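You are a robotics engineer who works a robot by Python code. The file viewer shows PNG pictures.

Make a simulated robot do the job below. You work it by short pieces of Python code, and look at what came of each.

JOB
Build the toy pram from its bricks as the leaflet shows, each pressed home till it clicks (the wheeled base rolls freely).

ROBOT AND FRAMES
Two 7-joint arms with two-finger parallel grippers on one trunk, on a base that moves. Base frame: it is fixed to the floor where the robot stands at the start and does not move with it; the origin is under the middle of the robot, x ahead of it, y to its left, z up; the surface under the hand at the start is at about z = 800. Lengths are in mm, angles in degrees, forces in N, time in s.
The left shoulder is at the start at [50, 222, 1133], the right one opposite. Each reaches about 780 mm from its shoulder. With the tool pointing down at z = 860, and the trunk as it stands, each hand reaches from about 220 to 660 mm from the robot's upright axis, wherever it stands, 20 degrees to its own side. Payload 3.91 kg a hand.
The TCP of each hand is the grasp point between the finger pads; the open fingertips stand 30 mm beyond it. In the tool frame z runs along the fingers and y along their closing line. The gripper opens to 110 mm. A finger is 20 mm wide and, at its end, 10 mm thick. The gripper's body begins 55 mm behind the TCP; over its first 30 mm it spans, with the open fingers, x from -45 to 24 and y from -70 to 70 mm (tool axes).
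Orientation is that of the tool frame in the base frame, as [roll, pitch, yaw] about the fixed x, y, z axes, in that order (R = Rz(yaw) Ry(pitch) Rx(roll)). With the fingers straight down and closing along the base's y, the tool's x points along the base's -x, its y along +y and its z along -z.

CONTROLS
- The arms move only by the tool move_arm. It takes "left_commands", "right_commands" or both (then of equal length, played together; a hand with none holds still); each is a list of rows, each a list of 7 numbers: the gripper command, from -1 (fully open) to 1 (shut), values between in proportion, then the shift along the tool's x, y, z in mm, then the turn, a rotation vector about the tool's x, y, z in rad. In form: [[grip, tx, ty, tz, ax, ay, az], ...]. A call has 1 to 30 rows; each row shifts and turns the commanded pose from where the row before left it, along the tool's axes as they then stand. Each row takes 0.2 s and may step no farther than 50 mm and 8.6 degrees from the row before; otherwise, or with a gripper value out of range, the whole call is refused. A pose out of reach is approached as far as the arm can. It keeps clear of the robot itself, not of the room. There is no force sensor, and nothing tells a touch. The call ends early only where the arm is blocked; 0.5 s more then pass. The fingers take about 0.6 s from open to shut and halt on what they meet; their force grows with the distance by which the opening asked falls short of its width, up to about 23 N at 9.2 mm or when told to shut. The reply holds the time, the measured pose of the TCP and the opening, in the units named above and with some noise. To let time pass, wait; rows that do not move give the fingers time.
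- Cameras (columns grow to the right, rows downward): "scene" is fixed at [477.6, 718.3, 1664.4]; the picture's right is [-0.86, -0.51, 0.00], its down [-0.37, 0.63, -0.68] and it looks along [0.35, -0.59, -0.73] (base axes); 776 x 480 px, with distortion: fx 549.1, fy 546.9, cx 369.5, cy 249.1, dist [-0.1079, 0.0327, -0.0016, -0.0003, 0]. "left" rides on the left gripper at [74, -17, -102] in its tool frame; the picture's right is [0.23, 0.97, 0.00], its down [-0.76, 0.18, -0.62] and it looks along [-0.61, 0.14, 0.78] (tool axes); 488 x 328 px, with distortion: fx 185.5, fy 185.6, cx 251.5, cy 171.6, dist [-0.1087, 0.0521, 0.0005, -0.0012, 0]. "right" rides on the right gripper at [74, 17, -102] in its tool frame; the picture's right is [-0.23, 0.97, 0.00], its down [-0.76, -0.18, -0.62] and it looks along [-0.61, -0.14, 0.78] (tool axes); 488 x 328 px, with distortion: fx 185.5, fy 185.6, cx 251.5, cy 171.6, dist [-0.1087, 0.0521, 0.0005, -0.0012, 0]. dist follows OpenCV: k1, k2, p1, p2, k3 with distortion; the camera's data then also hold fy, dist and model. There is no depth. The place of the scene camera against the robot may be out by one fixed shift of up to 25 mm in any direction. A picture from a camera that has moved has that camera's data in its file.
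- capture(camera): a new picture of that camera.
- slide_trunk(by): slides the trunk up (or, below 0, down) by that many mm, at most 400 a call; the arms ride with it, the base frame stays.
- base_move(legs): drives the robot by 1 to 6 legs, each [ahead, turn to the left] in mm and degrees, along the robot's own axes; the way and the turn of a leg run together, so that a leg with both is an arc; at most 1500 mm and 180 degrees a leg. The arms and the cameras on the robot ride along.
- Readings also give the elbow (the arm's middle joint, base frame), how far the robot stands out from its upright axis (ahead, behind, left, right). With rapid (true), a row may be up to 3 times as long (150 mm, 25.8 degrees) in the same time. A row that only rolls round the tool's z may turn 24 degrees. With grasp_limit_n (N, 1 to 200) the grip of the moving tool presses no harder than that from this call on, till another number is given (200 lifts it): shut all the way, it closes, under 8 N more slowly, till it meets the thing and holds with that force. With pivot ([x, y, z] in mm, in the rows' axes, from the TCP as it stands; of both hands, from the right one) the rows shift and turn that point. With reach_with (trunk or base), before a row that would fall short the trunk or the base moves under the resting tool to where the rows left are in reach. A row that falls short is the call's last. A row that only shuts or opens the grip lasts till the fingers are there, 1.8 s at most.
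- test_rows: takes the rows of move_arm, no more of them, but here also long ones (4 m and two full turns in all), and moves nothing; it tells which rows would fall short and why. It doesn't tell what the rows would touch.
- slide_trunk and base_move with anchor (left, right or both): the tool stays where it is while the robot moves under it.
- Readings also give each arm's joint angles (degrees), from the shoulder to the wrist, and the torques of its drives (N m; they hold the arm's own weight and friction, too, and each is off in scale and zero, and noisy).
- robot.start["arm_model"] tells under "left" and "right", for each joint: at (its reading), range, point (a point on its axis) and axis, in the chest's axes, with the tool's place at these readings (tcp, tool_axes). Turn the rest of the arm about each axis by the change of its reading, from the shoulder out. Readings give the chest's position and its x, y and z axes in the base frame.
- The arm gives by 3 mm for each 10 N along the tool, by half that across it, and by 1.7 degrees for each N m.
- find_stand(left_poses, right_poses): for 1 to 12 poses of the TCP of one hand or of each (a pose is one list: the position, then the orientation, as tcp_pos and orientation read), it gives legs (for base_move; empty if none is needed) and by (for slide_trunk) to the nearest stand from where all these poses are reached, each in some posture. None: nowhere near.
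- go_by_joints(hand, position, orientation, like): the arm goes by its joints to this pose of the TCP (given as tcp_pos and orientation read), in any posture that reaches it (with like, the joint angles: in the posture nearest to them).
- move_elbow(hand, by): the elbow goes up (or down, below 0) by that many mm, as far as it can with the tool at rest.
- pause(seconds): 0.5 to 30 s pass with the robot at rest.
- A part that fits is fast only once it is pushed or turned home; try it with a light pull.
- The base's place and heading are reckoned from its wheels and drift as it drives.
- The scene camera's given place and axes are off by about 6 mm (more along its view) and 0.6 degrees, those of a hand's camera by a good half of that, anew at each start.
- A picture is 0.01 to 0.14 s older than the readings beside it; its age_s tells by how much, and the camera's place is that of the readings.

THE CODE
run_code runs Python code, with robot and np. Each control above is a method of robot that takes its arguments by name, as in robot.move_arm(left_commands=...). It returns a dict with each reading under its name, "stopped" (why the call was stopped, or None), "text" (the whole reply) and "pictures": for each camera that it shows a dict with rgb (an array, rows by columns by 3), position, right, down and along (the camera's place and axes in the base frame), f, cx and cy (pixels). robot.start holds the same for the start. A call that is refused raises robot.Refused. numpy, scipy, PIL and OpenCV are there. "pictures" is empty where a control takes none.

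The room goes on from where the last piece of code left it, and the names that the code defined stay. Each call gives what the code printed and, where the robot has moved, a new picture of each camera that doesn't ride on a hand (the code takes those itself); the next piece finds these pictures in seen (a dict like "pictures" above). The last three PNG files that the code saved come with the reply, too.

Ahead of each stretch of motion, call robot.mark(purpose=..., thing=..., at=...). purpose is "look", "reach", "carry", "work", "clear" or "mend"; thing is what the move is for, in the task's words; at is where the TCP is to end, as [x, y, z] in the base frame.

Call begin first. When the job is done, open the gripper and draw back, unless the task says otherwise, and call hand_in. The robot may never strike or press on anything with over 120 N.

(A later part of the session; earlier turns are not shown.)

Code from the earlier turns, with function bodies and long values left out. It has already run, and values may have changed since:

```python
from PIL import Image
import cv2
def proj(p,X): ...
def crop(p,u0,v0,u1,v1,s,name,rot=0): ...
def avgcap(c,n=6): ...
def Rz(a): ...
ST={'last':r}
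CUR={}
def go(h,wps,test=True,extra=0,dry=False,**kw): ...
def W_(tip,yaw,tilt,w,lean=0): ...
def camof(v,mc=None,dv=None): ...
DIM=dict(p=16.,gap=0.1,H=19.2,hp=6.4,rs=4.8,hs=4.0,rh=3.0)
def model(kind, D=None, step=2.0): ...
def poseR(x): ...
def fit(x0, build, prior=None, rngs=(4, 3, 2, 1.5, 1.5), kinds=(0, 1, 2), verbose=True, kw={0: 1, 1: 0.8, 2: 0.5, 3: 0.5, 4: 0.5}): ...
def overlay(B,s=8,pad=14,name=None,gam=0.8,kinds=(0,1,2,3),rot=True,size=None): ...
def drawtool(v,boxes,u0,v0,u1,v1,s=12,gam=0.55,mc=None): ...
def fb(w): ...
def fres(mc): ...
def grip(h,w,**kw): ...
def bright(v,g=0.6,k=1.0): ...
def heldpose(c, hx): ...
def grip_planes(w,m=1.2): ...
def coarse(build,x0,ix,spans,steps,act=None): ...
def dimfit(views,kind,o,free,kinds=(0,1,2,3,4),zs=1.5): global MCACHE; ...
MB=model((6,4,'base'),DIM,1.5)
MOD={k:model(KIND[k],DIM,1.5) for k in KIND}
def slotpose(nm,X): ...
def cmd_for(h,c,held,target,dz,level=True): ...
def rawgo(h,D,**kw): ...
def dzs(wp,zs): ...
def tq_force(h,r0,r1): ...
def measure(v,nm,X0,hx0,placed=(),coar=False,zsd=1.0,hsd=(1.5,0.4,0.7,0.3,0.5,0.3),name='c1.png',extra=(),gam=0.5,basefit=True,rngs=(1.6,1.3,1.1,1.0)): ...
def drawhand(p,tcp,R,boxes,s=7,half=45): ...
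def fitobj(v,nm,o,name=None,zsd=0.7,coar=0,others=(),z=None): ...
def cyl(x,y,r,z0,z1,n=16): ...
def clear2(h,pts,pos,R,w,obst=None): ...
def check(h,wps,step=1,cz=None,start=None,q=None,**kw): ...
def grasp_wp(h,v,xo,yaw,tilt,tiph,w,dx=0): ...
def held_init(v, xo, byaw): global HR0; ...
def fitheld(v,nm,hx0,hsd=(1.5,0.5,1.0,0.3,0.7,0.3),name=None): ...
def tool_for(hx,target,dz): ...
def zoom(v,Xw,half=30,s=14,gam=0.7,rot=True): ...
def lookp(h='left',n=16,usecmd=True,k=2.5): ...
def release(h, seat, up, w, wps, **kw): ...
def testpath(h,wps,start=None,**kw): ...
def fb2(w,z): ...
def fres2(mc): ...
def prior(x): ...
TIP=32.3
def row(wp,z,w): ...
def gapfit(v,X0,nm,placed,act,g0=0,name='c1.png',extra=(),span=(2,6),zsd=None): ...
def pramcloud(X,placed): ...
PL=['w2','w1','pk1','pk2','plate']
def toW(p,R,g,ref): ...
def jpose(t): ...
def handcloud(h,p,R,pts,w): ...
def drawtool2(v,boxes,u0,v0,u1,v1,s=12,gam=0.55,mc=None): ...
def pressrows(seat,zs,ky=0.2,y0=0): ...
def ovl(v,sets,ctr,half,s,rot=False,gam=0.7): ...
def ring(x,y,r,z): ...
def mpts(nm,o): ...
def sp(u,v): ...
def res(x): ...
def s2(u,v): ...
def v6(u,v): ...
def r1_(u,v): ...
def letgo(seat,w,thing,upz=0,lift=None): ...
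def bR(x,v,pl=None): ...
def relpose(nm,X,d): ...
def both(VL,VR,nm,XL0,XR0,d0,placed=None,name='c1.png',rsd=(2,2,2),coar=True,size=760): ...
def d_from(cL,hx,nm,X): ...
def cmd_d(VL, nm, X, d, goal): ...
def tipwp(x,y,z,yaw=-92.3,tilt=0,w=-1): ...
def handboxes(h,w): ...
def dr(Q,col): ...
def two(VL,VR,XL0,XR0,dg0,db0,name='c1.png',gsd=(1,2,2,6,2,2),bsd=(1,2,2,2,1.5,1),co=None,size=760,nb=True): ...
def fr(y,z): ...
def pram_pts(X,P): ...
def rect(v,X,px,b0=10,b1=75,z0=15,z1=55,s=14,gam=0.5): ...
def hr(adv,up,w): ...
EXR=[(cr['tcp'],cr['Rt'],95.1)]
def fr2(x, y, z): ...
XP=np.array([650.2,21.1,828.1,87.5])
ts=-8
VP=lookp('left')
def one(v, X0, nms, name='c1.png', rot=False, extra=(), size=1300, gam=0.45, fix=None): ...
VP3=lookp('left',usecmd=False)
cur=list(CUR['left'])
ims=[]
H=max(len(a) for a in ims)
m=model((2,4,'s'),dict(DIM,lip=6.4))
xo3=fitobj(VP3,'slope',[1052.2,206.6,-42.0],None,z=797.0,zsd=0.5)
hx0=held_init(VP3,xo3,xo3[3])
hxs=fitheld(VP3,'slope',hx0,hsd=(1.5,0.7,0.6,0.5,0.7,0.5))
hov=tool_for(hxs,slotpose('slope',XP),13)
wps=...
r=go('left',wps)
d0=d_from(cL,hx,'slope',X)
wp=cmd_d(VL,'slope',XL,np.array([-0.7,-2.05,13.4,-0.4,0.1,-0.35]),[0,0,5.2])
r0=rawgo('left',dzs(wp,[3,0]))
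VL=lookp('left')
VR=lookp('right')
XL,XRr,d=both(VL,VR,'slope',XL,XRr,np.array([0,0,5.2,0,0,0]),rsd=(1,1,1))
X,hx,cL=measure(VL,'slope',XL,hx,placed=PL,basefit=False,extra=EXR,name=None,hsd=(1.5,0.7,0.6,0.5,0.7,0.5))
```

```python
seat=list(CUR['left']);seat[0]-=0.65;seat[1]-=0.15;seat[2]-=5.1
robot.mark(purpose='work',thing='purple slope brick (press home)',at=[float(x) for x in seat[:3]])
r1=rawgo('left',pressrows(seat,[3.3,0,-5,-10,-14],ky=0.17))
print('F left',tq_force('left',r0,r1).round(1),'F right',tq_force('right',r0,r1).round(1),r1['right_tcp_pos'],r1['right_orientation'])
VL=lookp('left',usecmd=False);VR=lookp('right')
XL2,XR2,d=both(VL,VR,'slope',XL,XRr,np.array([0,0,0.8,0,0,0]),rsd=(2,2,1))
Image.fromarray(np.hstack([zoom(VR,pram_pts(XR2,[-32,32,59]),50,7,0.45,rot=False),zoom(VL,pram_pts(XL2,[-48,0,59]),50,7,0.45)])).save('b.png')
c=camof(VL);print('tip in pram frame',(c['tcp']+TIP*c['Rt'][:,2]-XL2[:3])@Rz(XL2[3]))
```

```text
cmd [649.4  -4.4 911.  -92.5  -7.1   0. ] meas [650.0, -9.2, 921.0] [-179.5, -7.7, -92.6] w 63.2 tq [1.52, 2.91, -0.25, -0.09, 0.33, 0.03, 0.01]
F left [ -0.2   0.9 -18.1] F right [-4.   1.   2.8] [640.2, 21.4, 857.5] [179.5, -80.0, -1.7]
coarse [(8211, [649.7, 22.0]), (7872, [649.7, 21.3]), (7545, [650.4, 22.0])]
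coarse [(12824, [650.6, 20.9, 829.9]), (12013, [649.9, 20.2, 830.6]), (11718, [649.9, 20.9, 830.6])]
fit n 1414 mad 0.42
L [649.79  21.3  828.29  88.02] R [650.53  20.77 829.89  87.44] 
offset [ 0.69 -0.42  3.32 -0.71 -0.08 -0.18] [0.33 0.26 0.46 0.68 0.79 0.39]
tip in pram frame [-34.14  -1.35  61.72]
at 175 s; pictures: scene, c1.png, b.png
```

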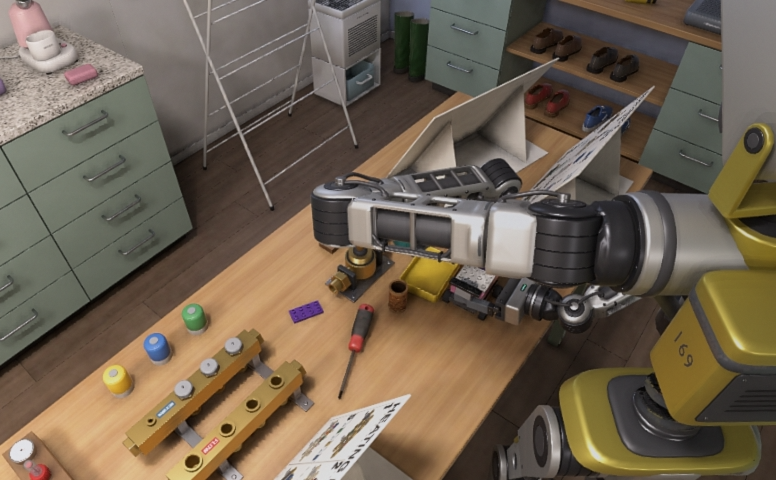

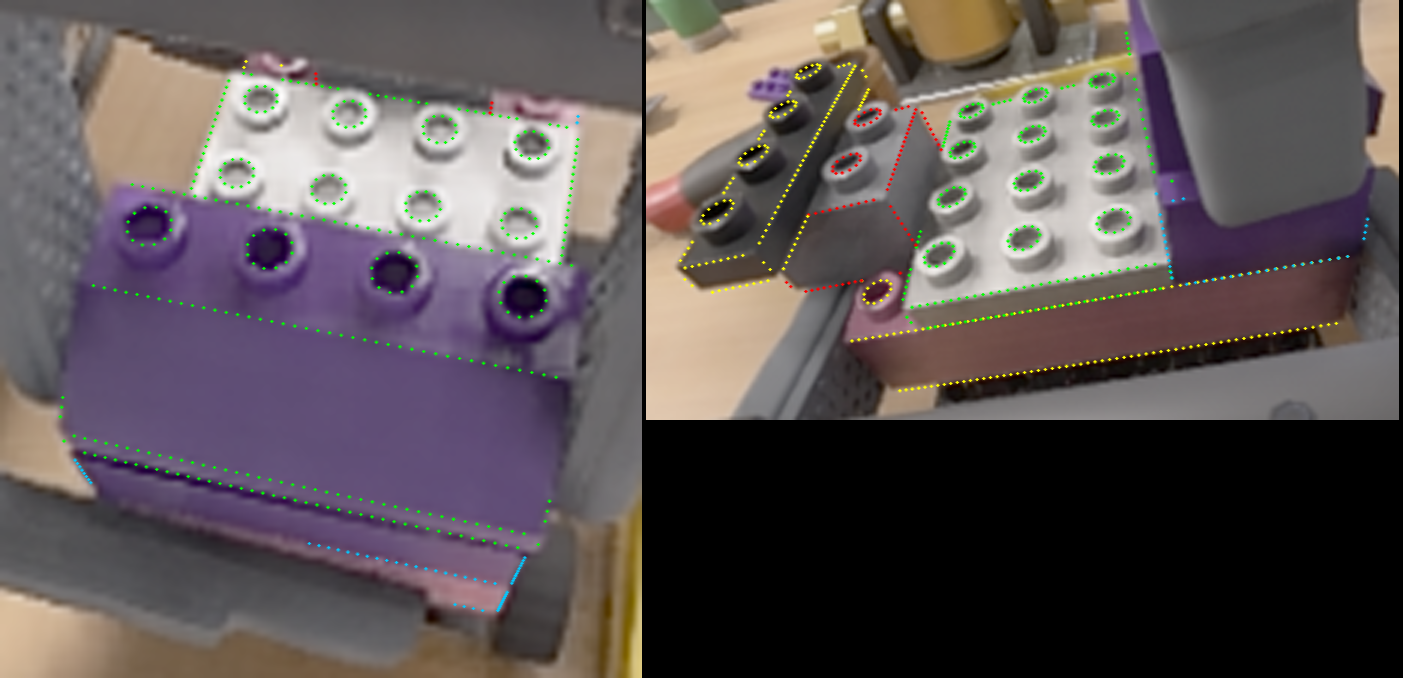

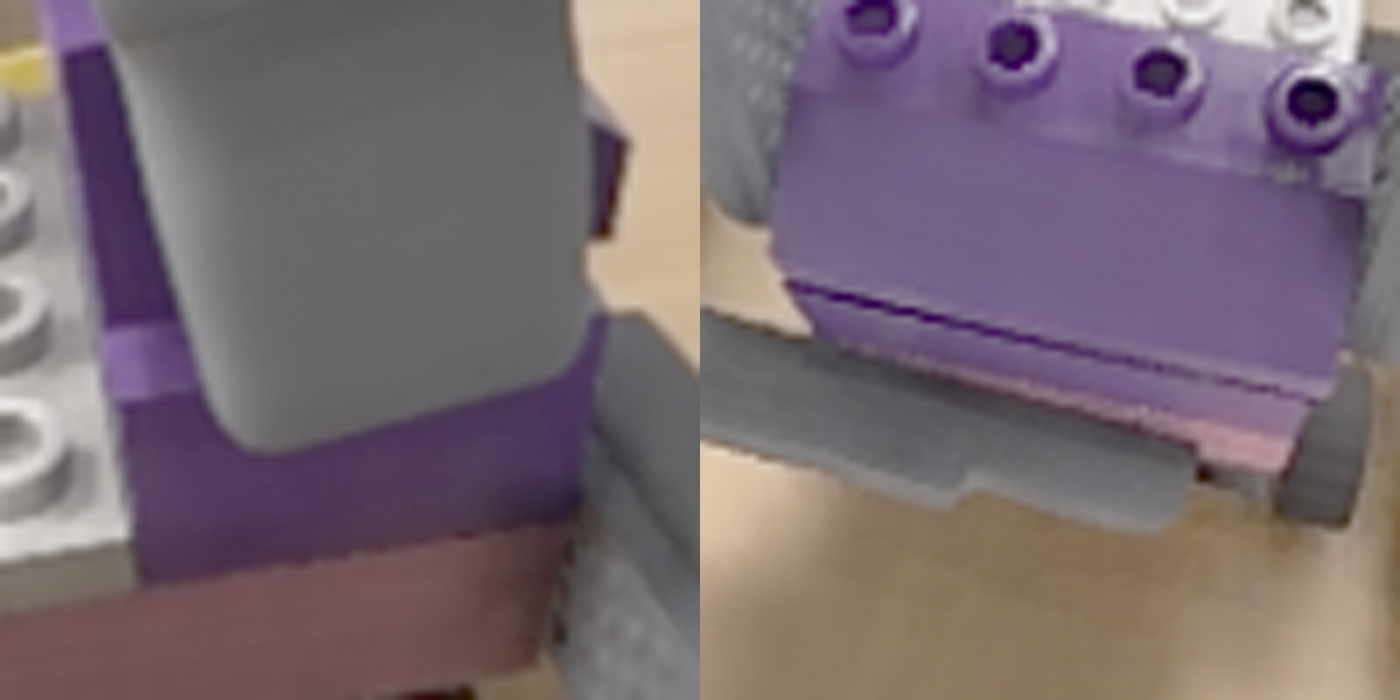

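```python
def edges_of(nm,t,R,step=1.5):
    return np.vstack([np.linspace(a,b,max(2,int(np.linalg.norm(b-a)/step)))@R.T+t for a,b,_,_ in MOD[nm]['edges']])
def ov2(v,X,nm,d,under,ctr,half,s,rot):
    return ovl(v,[edges_of(nm,*relpose(nm,X,d),step=2.5),edges_of(under,*slotpose(under,X),step=2.5)],pram_pts(X,ctr),half,s,rot,gam=0.45)
Image.fromarray(np.hstack([ov2(VR,XR2,'slope',d,'purple',[-32,32,62],44,9,False),ov2(VL,XL2,'slope',d,'purple',[-42,0,62],44,9,True)])).save('a.png')
print(camof(VR)['position']-XR2[:3])
```

```text
[-94.93 -12.86 113.96]
at 175 s; pictures: a.png
```

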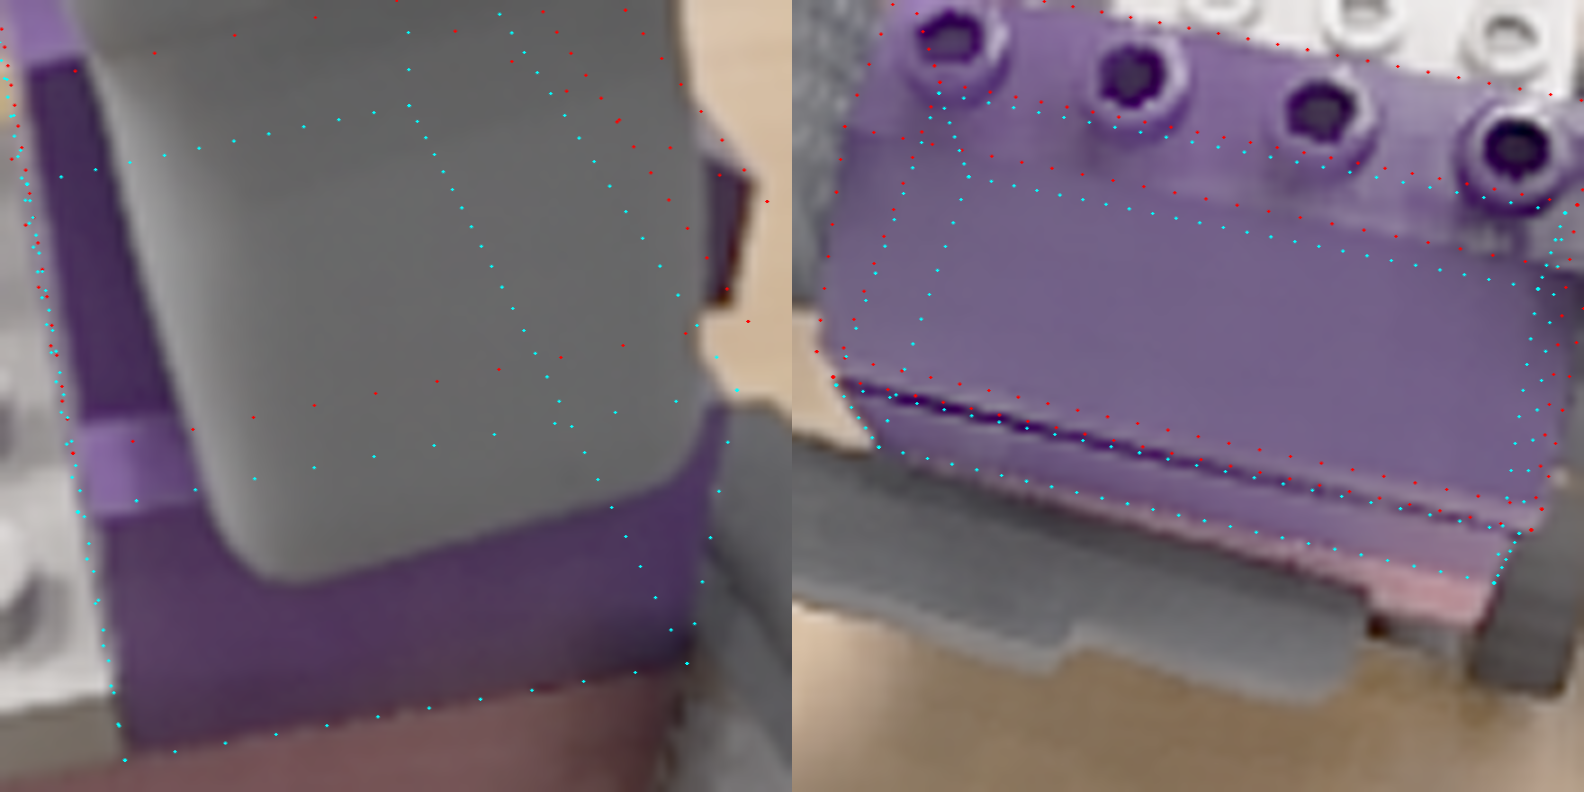

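```python
robot.mark(purpose='mend',thing='purple slope brick (re-align on the studs)',at=[648.7,-6.3,922])
a=[seat[0],seat[1],922.5]+seat[3:];b=[648.6,-6.3,922.6]+seat[3:]
r0=rawgo('left',[a,b,b])
VL=lookp('left');VR=lookp('right')
XL2,XR2,d=both(VL,VR,'slope',XL,XRr,np.array([0,0,4.5,0,0,0]),rsd=(1,1,1),name=None)
Image.fromarray(np.hstack([ov2(VR,XR2,'slope',d,'purple',[-32,32,62],44,9,False),ov2(VL,XL2,'slope',d,'purple',[-42,0,62],44,9,True)])).save('a.png')
```

```text
cmd [648.6  -6.3 922.6 -92.5  -7.1   0. ] meas [649.1, -7.9, 921.8] [-179.8, -6.8, -92.5] w 62.9 tq [7.71, 2.76, 4.99, 2.34, -0.16, -0.02, 0.0]
coarse [(8423, [649.7, 21.3]), (8268, [649.7, 22.0]), (7685, [650.4, 21.3])]
coarse [(12970, [649.9, 20.9, 830.6]), (12728, [650.6, 20.9, 829.9]), (11527, [649.9, 20.2, 830.6])]
fit n 1462 mad 0.41
L [649.59  21.58 828.19  88.09] R [650.57  20.97 829.92  87.49] 
offset [ 0.08 -0.05  4.14  0.    0.09 -0.23] [0.26 0.2  0.44 0.59 0.64 0.31]
at 176 s; pictures: scene, a.png
```

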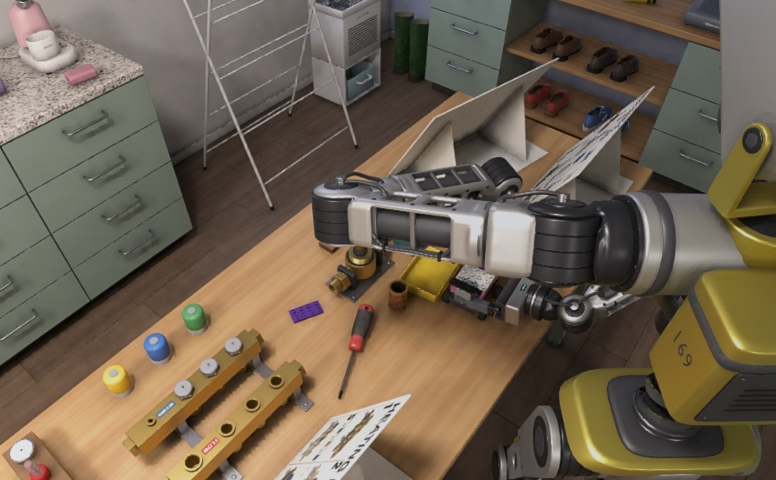

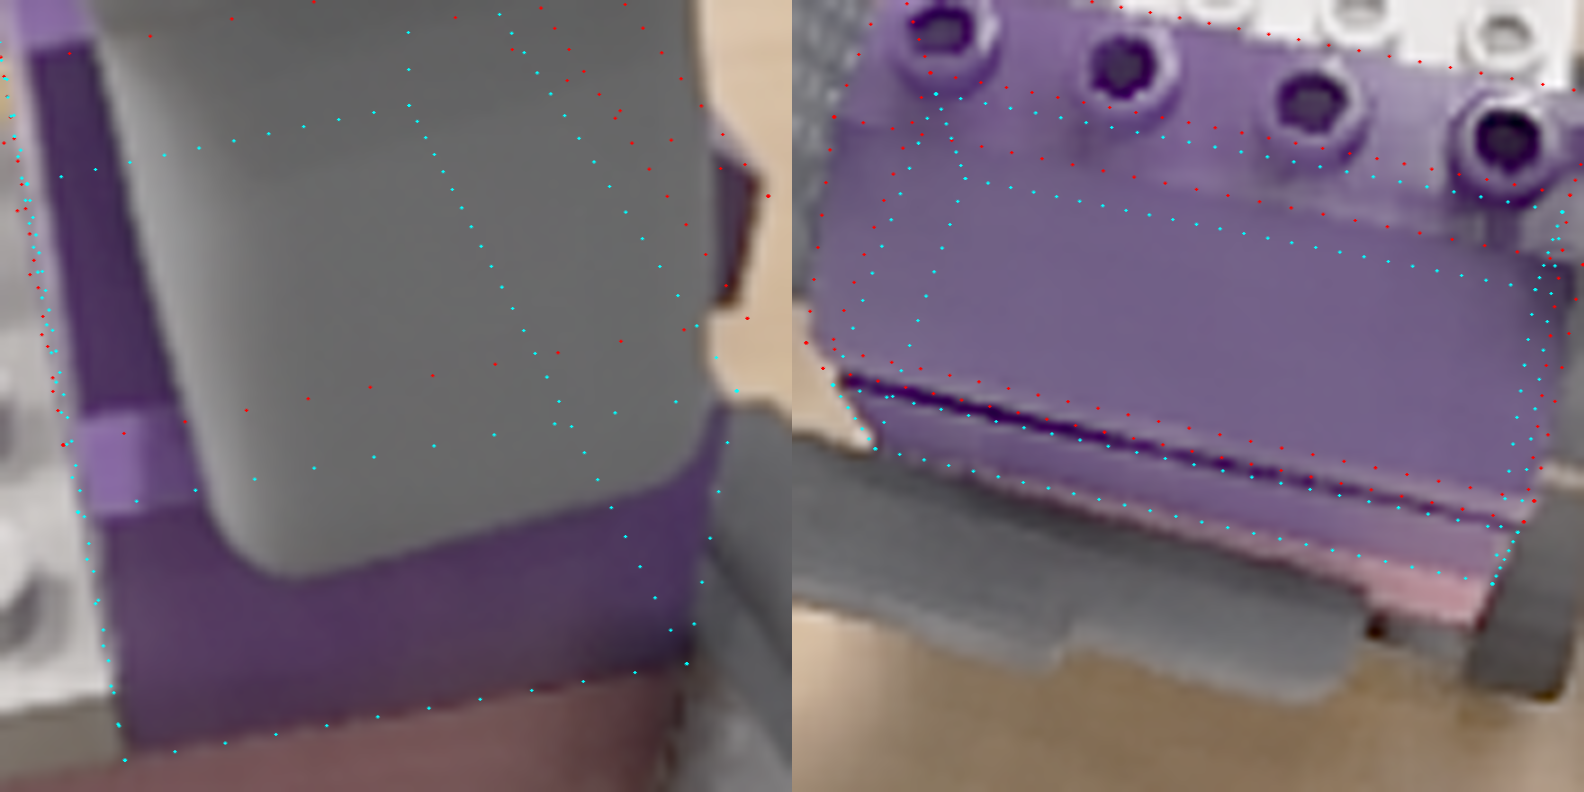

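```python
_gp=grip_planes
def grip_planes(w,m=1.2): return _gp(w,m if m!=2.5 else 0.0)
def pair(VL,VR,nm,under,XL0,XR0,d0,name='a.png',rsd=(1,1,1),span=(2.5,1.5,2.5)):
    cl,cr=camof(VL),camof(VR);exl=[(cr['tcp'],cr['Rt'],VR['w'])];exr=[(cl['tcp'],cl['Rt'],VL['w'])]
    def build(x):
        out=[]
        for v,c,X,ex in [(VL,cl,x[:4],exl),(VR,cr,x[4:8],exr)]:
            objs=[(MB,X[:3]-[0,0,10],Rz(X[3]))]+[(MOD[p],)+slotpose(p,X) for p in PL]+[(MOD[nm],)+relpose(nm,X,x[8:14])]
            out.append((v,c,objs,list(range(1,len(objs))),ex))
        return out
    x0=np.r_[XL0,XR0,d0];n=len(PL)+1
    x0=coarse(build,x0,[8,9,10],span,[.5,.5,.5],act=[n])
    x,sd=fit(x0,build,lambda x:np.r_[(x[11:14]-d0[3:])/np.array(rsd),(x[2]-XL0[2])/1.0],rngs=(1.6,1.3,1.1,1.0))
    print('L',x[:4].round(2),'R',x[4:8].round(2),'\noffset',x[8:].round(2),sd[8:].round(2))
    if name:
        B=[(v,c,o,[1+PL.index(under),n],e) for v,c,o,a,e in build(x)]
        a=overlay(B[:1],size=760,kinds=(0,1,2,4),gam=0.45,pad=10);b=overlay(B[1:],size=900,kinds=(0,1,2,4),gam=0.45,pad=14,rot=False)
        H=max(len(a),len(b));Image.fromarray(np.hstack([np.pad(t,((0,H-len(t)),(0,0),(0,0))) for t in (a,b)])).save(name)
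    return x[:4],x[4:8],x[8:]
XL2,XR2,d=pair(VL,VR,'slope','purple',XL2,XR2,np.array([0.5,-0.5,5,0,0,0]))
Image.fromarray(np.hstack([zoom(VL,pram_pts(XL2,[-48,32,60]),16,24,0.45),zoom(VL,pram_pts(XL2,[-48,-32,60]),16,24,0.45)])).save('b.png')
```

```text
coarse [(3680, [0.5, -1.0, 6.0]), (3649, [0.5, -1.0, 5.5]), (3607, [0.0, -1.5, 5.0])]
fit n 1513 mad 0.43
L [649.62  22.29 827.46  88.31] R [650.58  20.96 829.91  87.46] 
offset [-0.03 -1.07  5.56  0.1   0.21 -0.21] [0.27 0.17 0.25 0.48 0.47 0.18]
at 176 s; pictures: a.png, b.png
```

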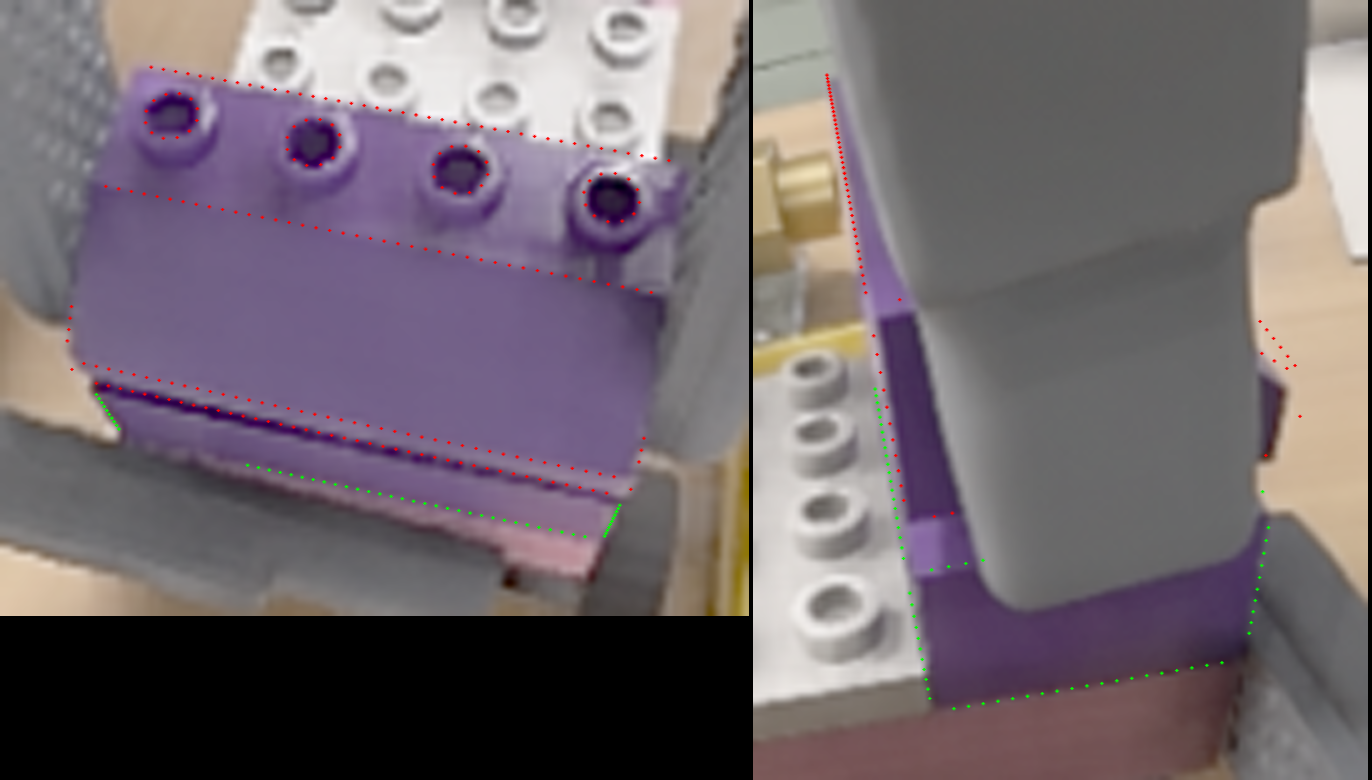

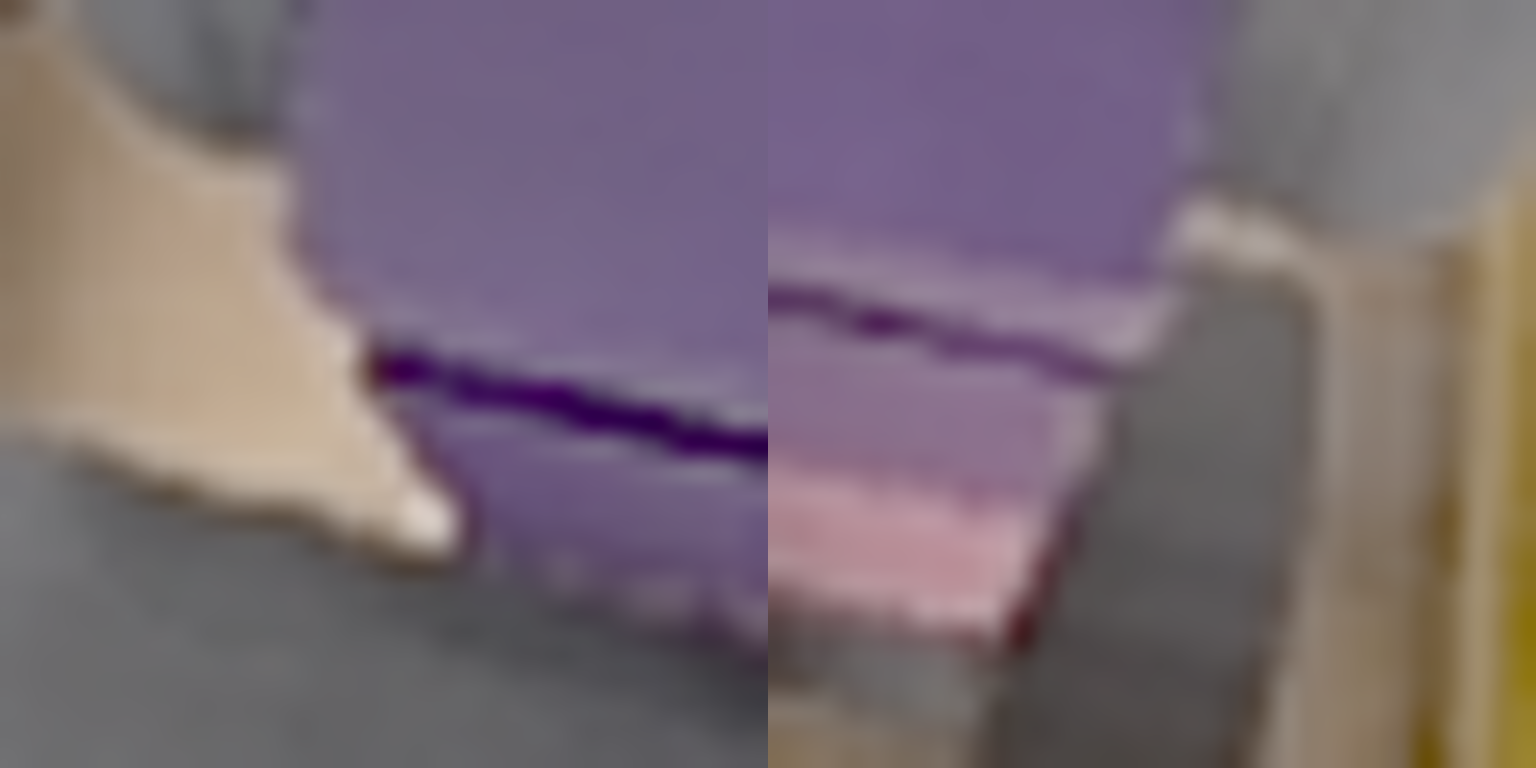

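```python
c=camof(VR);u,w_=proj(c,pram_pts(XR2,[-32,32,62])).astype(int);u0,v0=u-46,w_-46
im=cv2.resize((255*(VR['rgbf'][v0:v0+92,u0:u0+92]/255)**0.45).astype(np.uint8),None,fx=14,fy=14,interpolation=cv2.INTER_CUBIC)
Image.fromarray(im).save('a.png')
def px(P): return (proj(c,pram_pts(XR2,P))-[u0,v0]+.5)*14-.5
for nm_,P in [('G',[-16,32,40.1]),('E',[-16,32,59.3]),('F',[-48,32,59.3]),('H',[-48,32,40.1]),('A4',[-16,32,63.3]),('B4',[-16,32,82.5]),('D4',[-48,32,63.3]),('C4',[-48,32,69.7])]:
    p=px(P);print(nm_,p.round(),'dx',(px(np.array(P)+[0,-1,0])-p).round(1),'dy',(px(np.array(P)+[1,0,0])-p).round(1),'dz',(px(np.array(P)+[0,0,1])-p).round(1))
```

```text
G [ 220. 1212.] dx [ -3.3 -20.3] dy [-26.8   4.6] dz [ -3.2 -17.3]
E [147. 826.] dx [ -3.4 -20.6] dy [-31.2   5.9] dz [ -4.6 -23.7]
F [1175.  637.] dx [-12.1 -19.7] dy [-32.7   5.9] dz [  4.6 -26.1]
H [1097. 1061.] dx [ -9.5 -19.8] dy [-27.8   4.8] dz [  3.6 -19. ]
A4 [128. 729.] dx [ -3.4 -20.5] dy [-32.4   6.2] dz [ -4.9 -25.4]
B4 [ 14. 149.] dx [ -2.9 -18.2] dy [-38.7   8.6] dz [ -7.3 -36.4]
D4 [1194.  529.] dx [-12.7 -19.5] dy [-33.9   6.2] dz [  4.9 -28.1]
C4 [1227.  340.] dx [-14.  -18.8] dy [-36.1   6.8] dz [  5.5 -31.7]
at 176 s; pictures: a.png
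```

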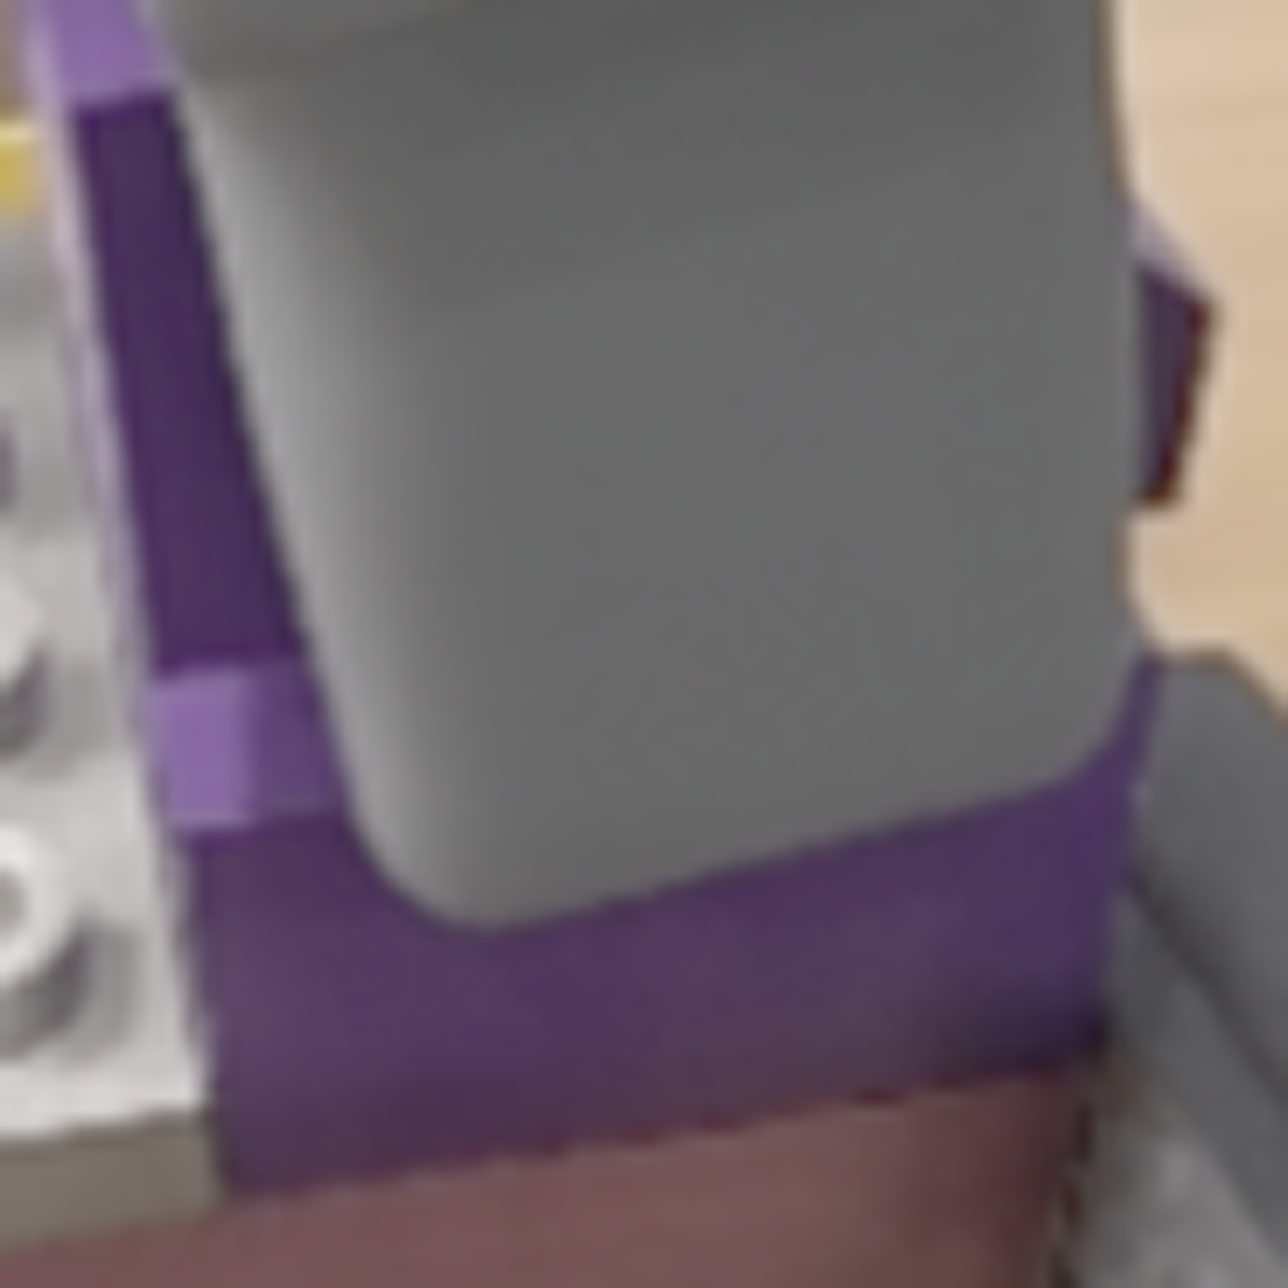

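```python
robot.mark(purpose='work',thing='purple slope brick (press home)',at=[648.4,-6,918])
b2=[648.4,-5.9,922.3]+seat[3:]
r1=rawgo('left',[b2,[648.4,-5.9,920.3]+seat[3:],[648.4,-5.7,917.5]+seat[3:]])
print('F left',tq_force('left',r0,r1).round(1))
VL=lookp('left',usecmd=False);VR=lookp('right')
XL2,XR2,d=pair(VL,VR,'slope','purple',XL2,XR2,np.array([0,0,3.5,0,0,0]),span=(1.5,1.5,3))
im=cv2.resize((255*(VR['rgbf'][v0:v0+92,u0:u0+92]/255)**0.45).astype(np.uint8),None,fx=9,fy=9,interpolation=cv2.INTER_CUBIC)
Image.fromarray(im).save('b.png')
```

```text
cmd [648.4  -5.7 917.5 -92.5  -7.1   0. ] meas [649.4, -8.1, 920.6] [-179.8, -7.2, -92.4] w 62.9 tq [5.55, 3.1, 3.44, 1.27, 0.01, 0.12, -0.17]
F left [ 0.6  0.2 -7.1]
coarse [(3960, [0.5, -1.0, 4.0]), (3959, [0.5, -1.0, 4.5]), (3904, [0.0, -1.0, 4.0])]
fit n 1511 mad 0.44
L [650.59  22.   827.81  88.09] R [650.77  21.   829.83  87.36] 
offset [-0.6  -0.91  3.96 -0.    0.32  0.21] [0.28 0.17 0.25 0.5  0.5  0.18]
at 177 s; pictures: scene, a.png, b.png
```

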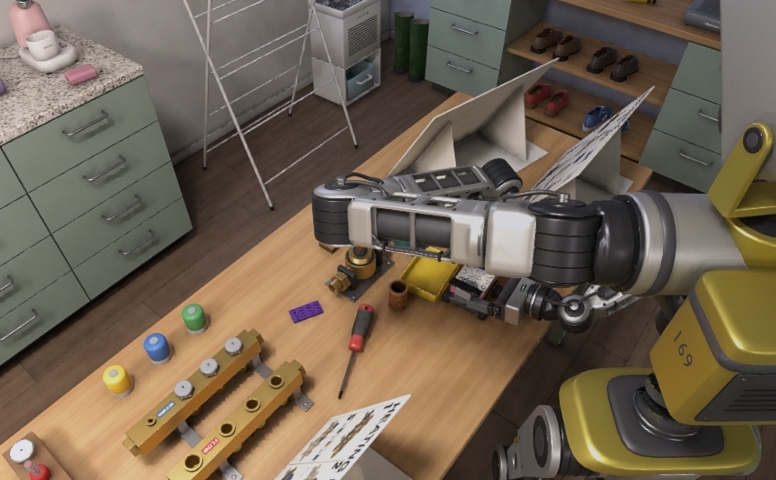

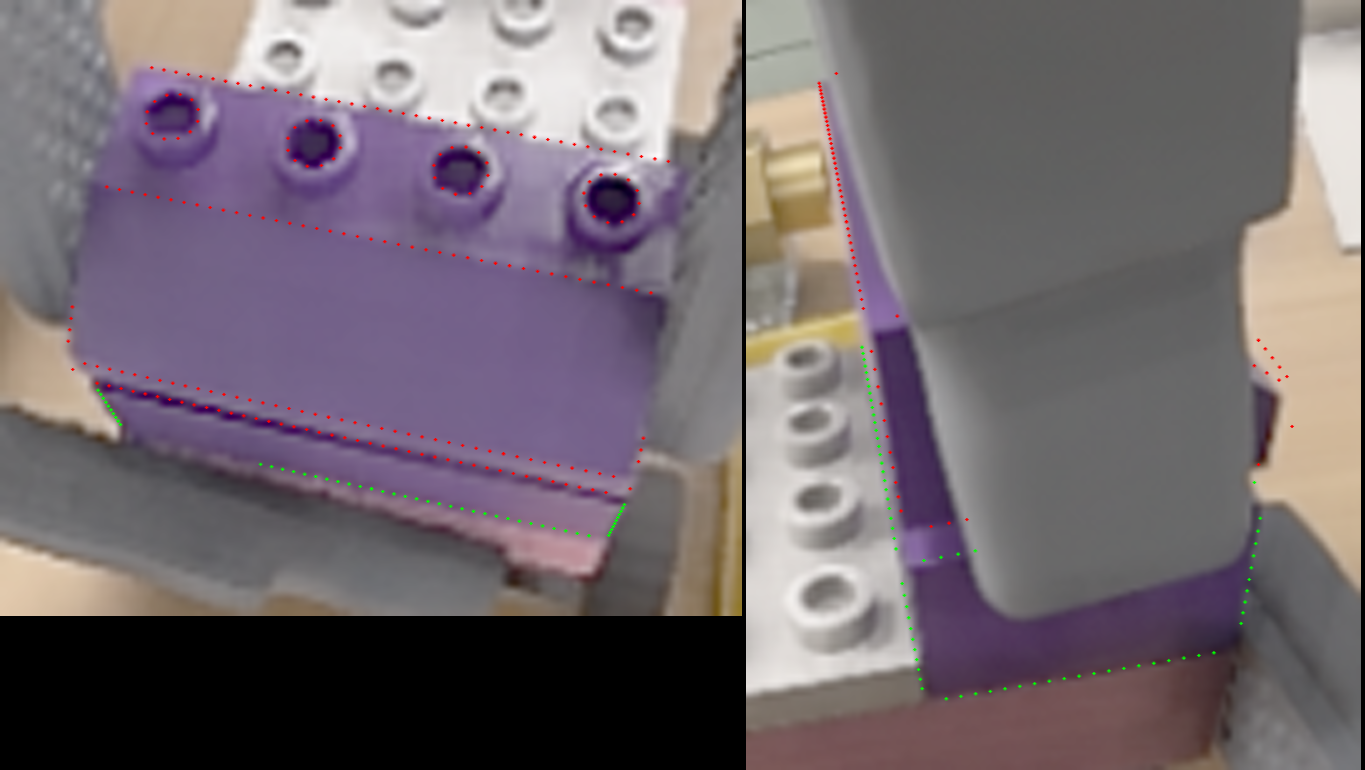

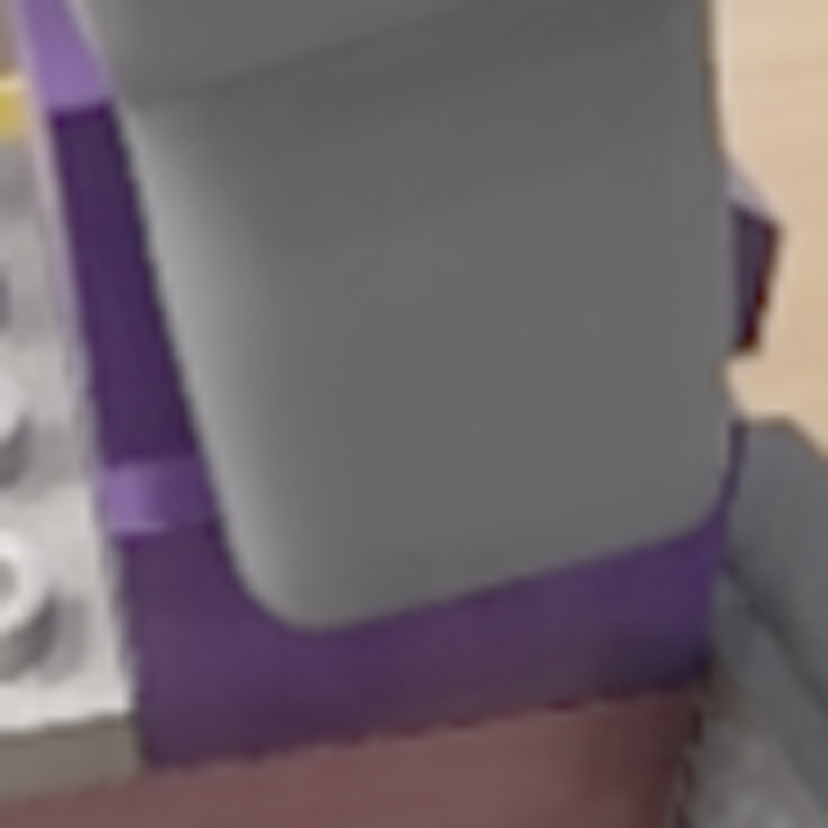

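```python
robot.mark(purpose='clear',thing='purple slope brick',at=[648.5,-6,950])
a=[648.6,-5.9,920.8]+seat[3:];b=row(a,920.8,76)
rawgo('left',[a,b,b])
ctr=slotpose('slope',XP)[0];top=ctr[2]+19.2+3.9;print(ctr,top)
robot.mark(purpose='reach',thing='purple slope brick (press home)',at=[float(ctr[0]),float(ctr[1]),float(top+32.3)])
u1=row(a,940,76);u1[4]=-5
u2=tipwp(ctr[0],ctr[1]+1,top+11,-92.4,-2,66)
u3=tipwp(ctr[0],ctr[1]+1.5,top+10,-92.4,0,-1)
r0=rawgo('left',[u1,u2,u3,u3,u3])
VL=lookp('left',usecmd=False);VR=lookp('right')
XL2,XR2,d=pair(VL,VR,'slope','purple',XP,XR2,np.array([0,0,3,0,0,0]),span=(1.5,1.5,2),rsd=(2,2,1))
c=camof(VL);tp=(c['tcp']+TIP*c['Rt'][:,2]-XL2[:3])@Rz(XL2[3]);print('tip in pram frame',tp)
im=cv2.resize((255*(VR['rgbf'][v0-20:v0+92,u0-5:u0+102]/255)**0.45).astype(np.uint8),None,fx=8,fy=8,interpolation=cv2.INTER_CUBIC)
Image.fromarray(im).save('b.png')
```

```text
cmd [648.6  -5.9 920.8 -92.5  -7.1   0. ] meas [649.8, -8.6, 920.6] [-179.8, -7.2, -92.4] w 75.9 tq [7.36, 2.5, 4.6, 2.08, -0.04, -0.08, -0.08]
[648.8  -10.87 887.4 ] 910.5
cmd [648.8  -9.4 952.8 -92.4   0.    0. ] meas [650.6, -11.1, 951.9] [-179.9, 0.2, -92.6] w 0.1 tq [7.97, 2.48, 5.12, 2.09, -0.12, 0.0, 0.08]
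coarse [(1687, [-1.5, -1.0, 2.0]), (1664, [-1.5, -1.0, 5.0]), (1655, [-1.5, -1.0, 2.5])]
fit n 833 mad 0.72
L [651.43  21.21 827.89  86.77] R [649.93  20.64 830.19  87.82] 
offset [-0.99 -0.66  1.44  0.19 -0.23  0.12] [0.5  0.2  0.22 0.54 0.32 0.25]
tip in pram frame [-32.37  -1.09  92.78]
at 179 s; pictures: scene, a.png, b.png
```

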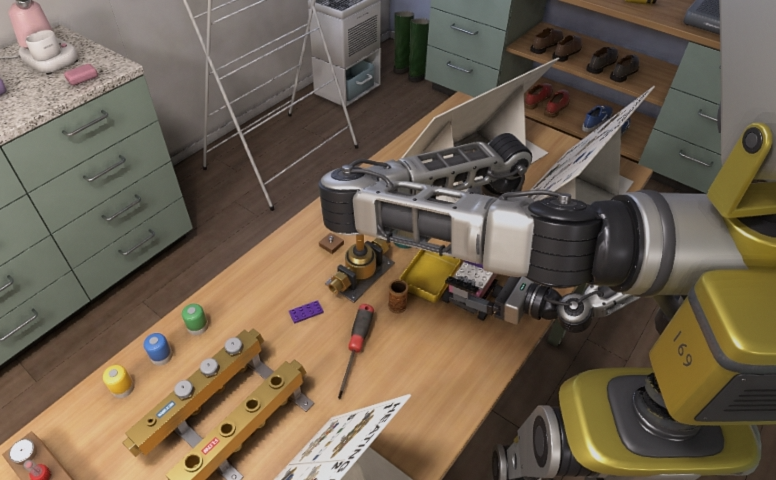

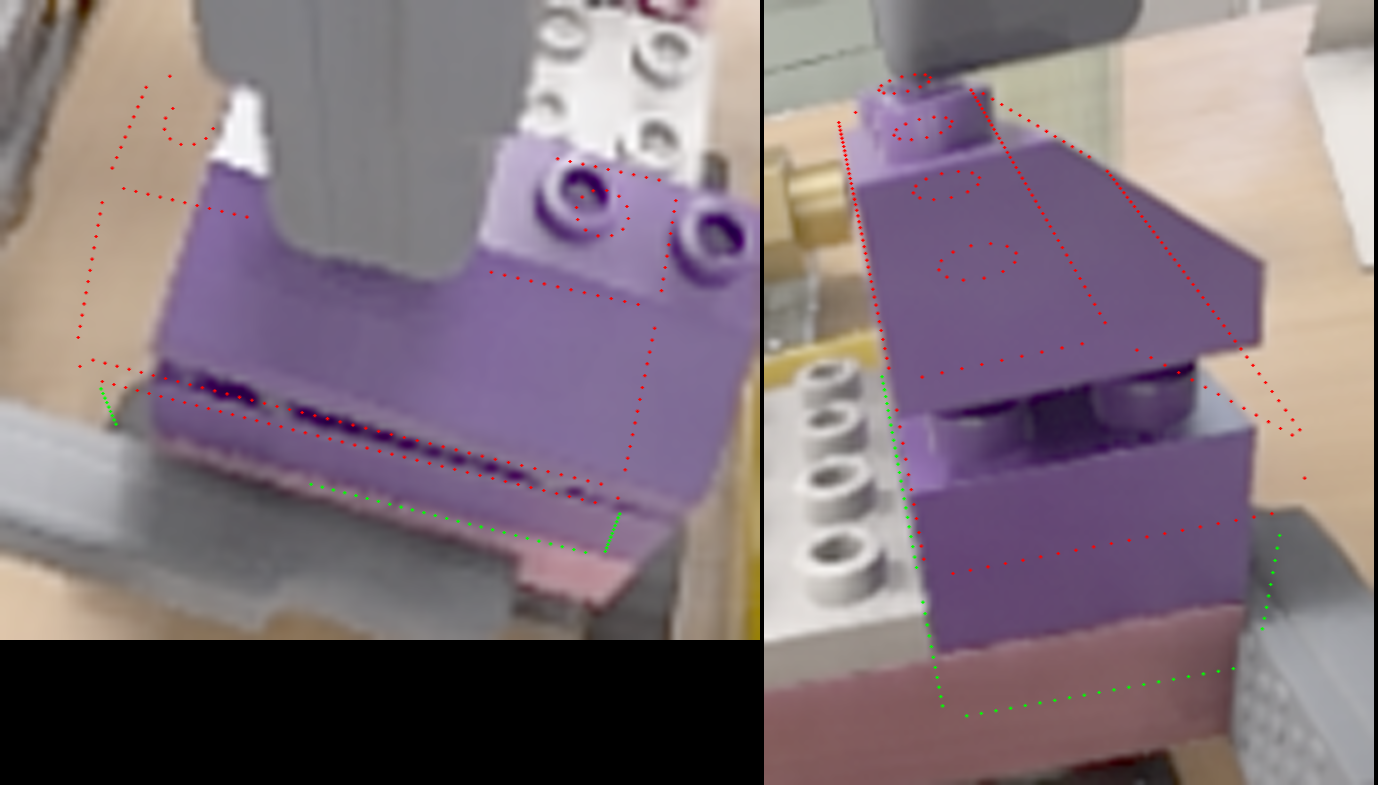

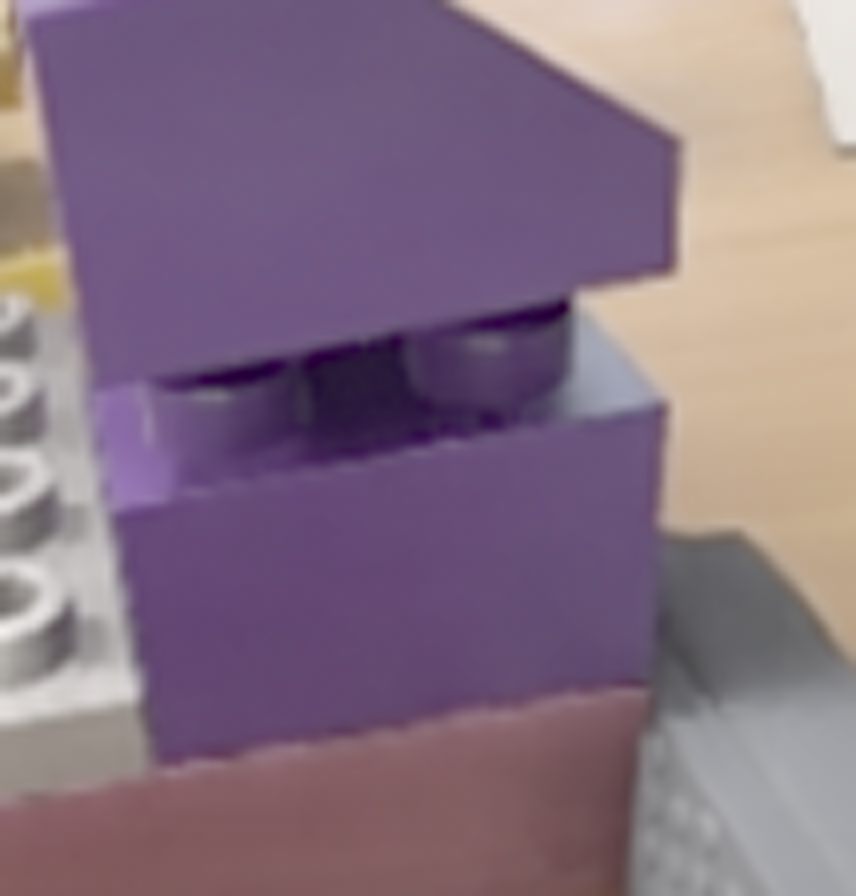

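```python
def show(v,name,rot,s=2.6,gam=0.6,box=None):
    im=(255*(v['rgbf']/255)**gam).astype(np.uint8)
    if box: im=im[box[1]:box[3],box[0]:box[2]]
    if rot: im=im[::-1,::-1]
    Image.fromarray(cv2.resize(np.ascontiguousarray(im),None,fx=s,fy=s,interpolation=cv2.INTER_CUBIC)).save(name)
show(VR,'a.png',False,3.6,box=(100,0,440,250));show(VL,'b.png',True,4.5,box=(130,40,380,240))
crop(avgcap('scene',6),400,235,560,345,7,'c.png')
r=ST['last'];print(r['right_tcp_pos'],r['right_orientation'],r['right_grip_width'],r['right_joint torques'],r['left_joint torques'],r['chest position'],r['robot x, y, heading'])
print(r['text'])
```

```text
[641.2, 20.9, 860.5] [179.4, -80.1, -1.7] 95.2 [7.56, -3.71, 2.9, 2.89, 0.13, -0.05, -0.08] [7.97, 2.48, 5.12, 2.09, -0.12, 0.0, 0.08] [289.4, 160.0, 1228.0] [291.8, 161.5, -59.9]
time_s: 179.3
left_tcp_pos: [650.6, -11.1, 951.9]
left_orientation: [-179.9, 0.2, -92.6]
left_grip_width: 0.1
left_joint angles: [63.8, 62.6, -79.6, 128.3, -107.3, 87.5, 32.5]
left_joint torques: [7.97, 2.48, 5.12, 2.09, -0.12, 0.0, 0.08]
left_elbow: [798.9, 233.8, 1164.8]
right_tcp_pos: [641.2, 20.9, 860.5]
right_orientation: [179.4, -80.1, -1.7]
right_grip_width: 95.2
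right_joint angles: [48.8, -6.7, -121.2, 80.7, -49.1, -50.6, -65.6]
right_joint torques: [7.56, -3.71, 2.9, 2.89, 0.13, -0.05, -0.08]
right_elbow: [274.3, -157.0, 1027.0]
left joints allow a turn about the tool's z of: [200.0, -140.0]
trunk travel left (down, up): [-470.0, 13.0]
robot x, y, heading: [291.8, 161.5, -59.9]
stands out: [425.0, 293.0, 539.0, 293.0]
chest position: [289.4, 160.0, 1228.0]
chest axes: [[0.4994, -0.8664, 0.0001], [0.8664, 0.4994, 0.0001], [-0.0001, 0.0001, 1.0]]
at 179 s; pictures: a.png, b.png, c.png
```

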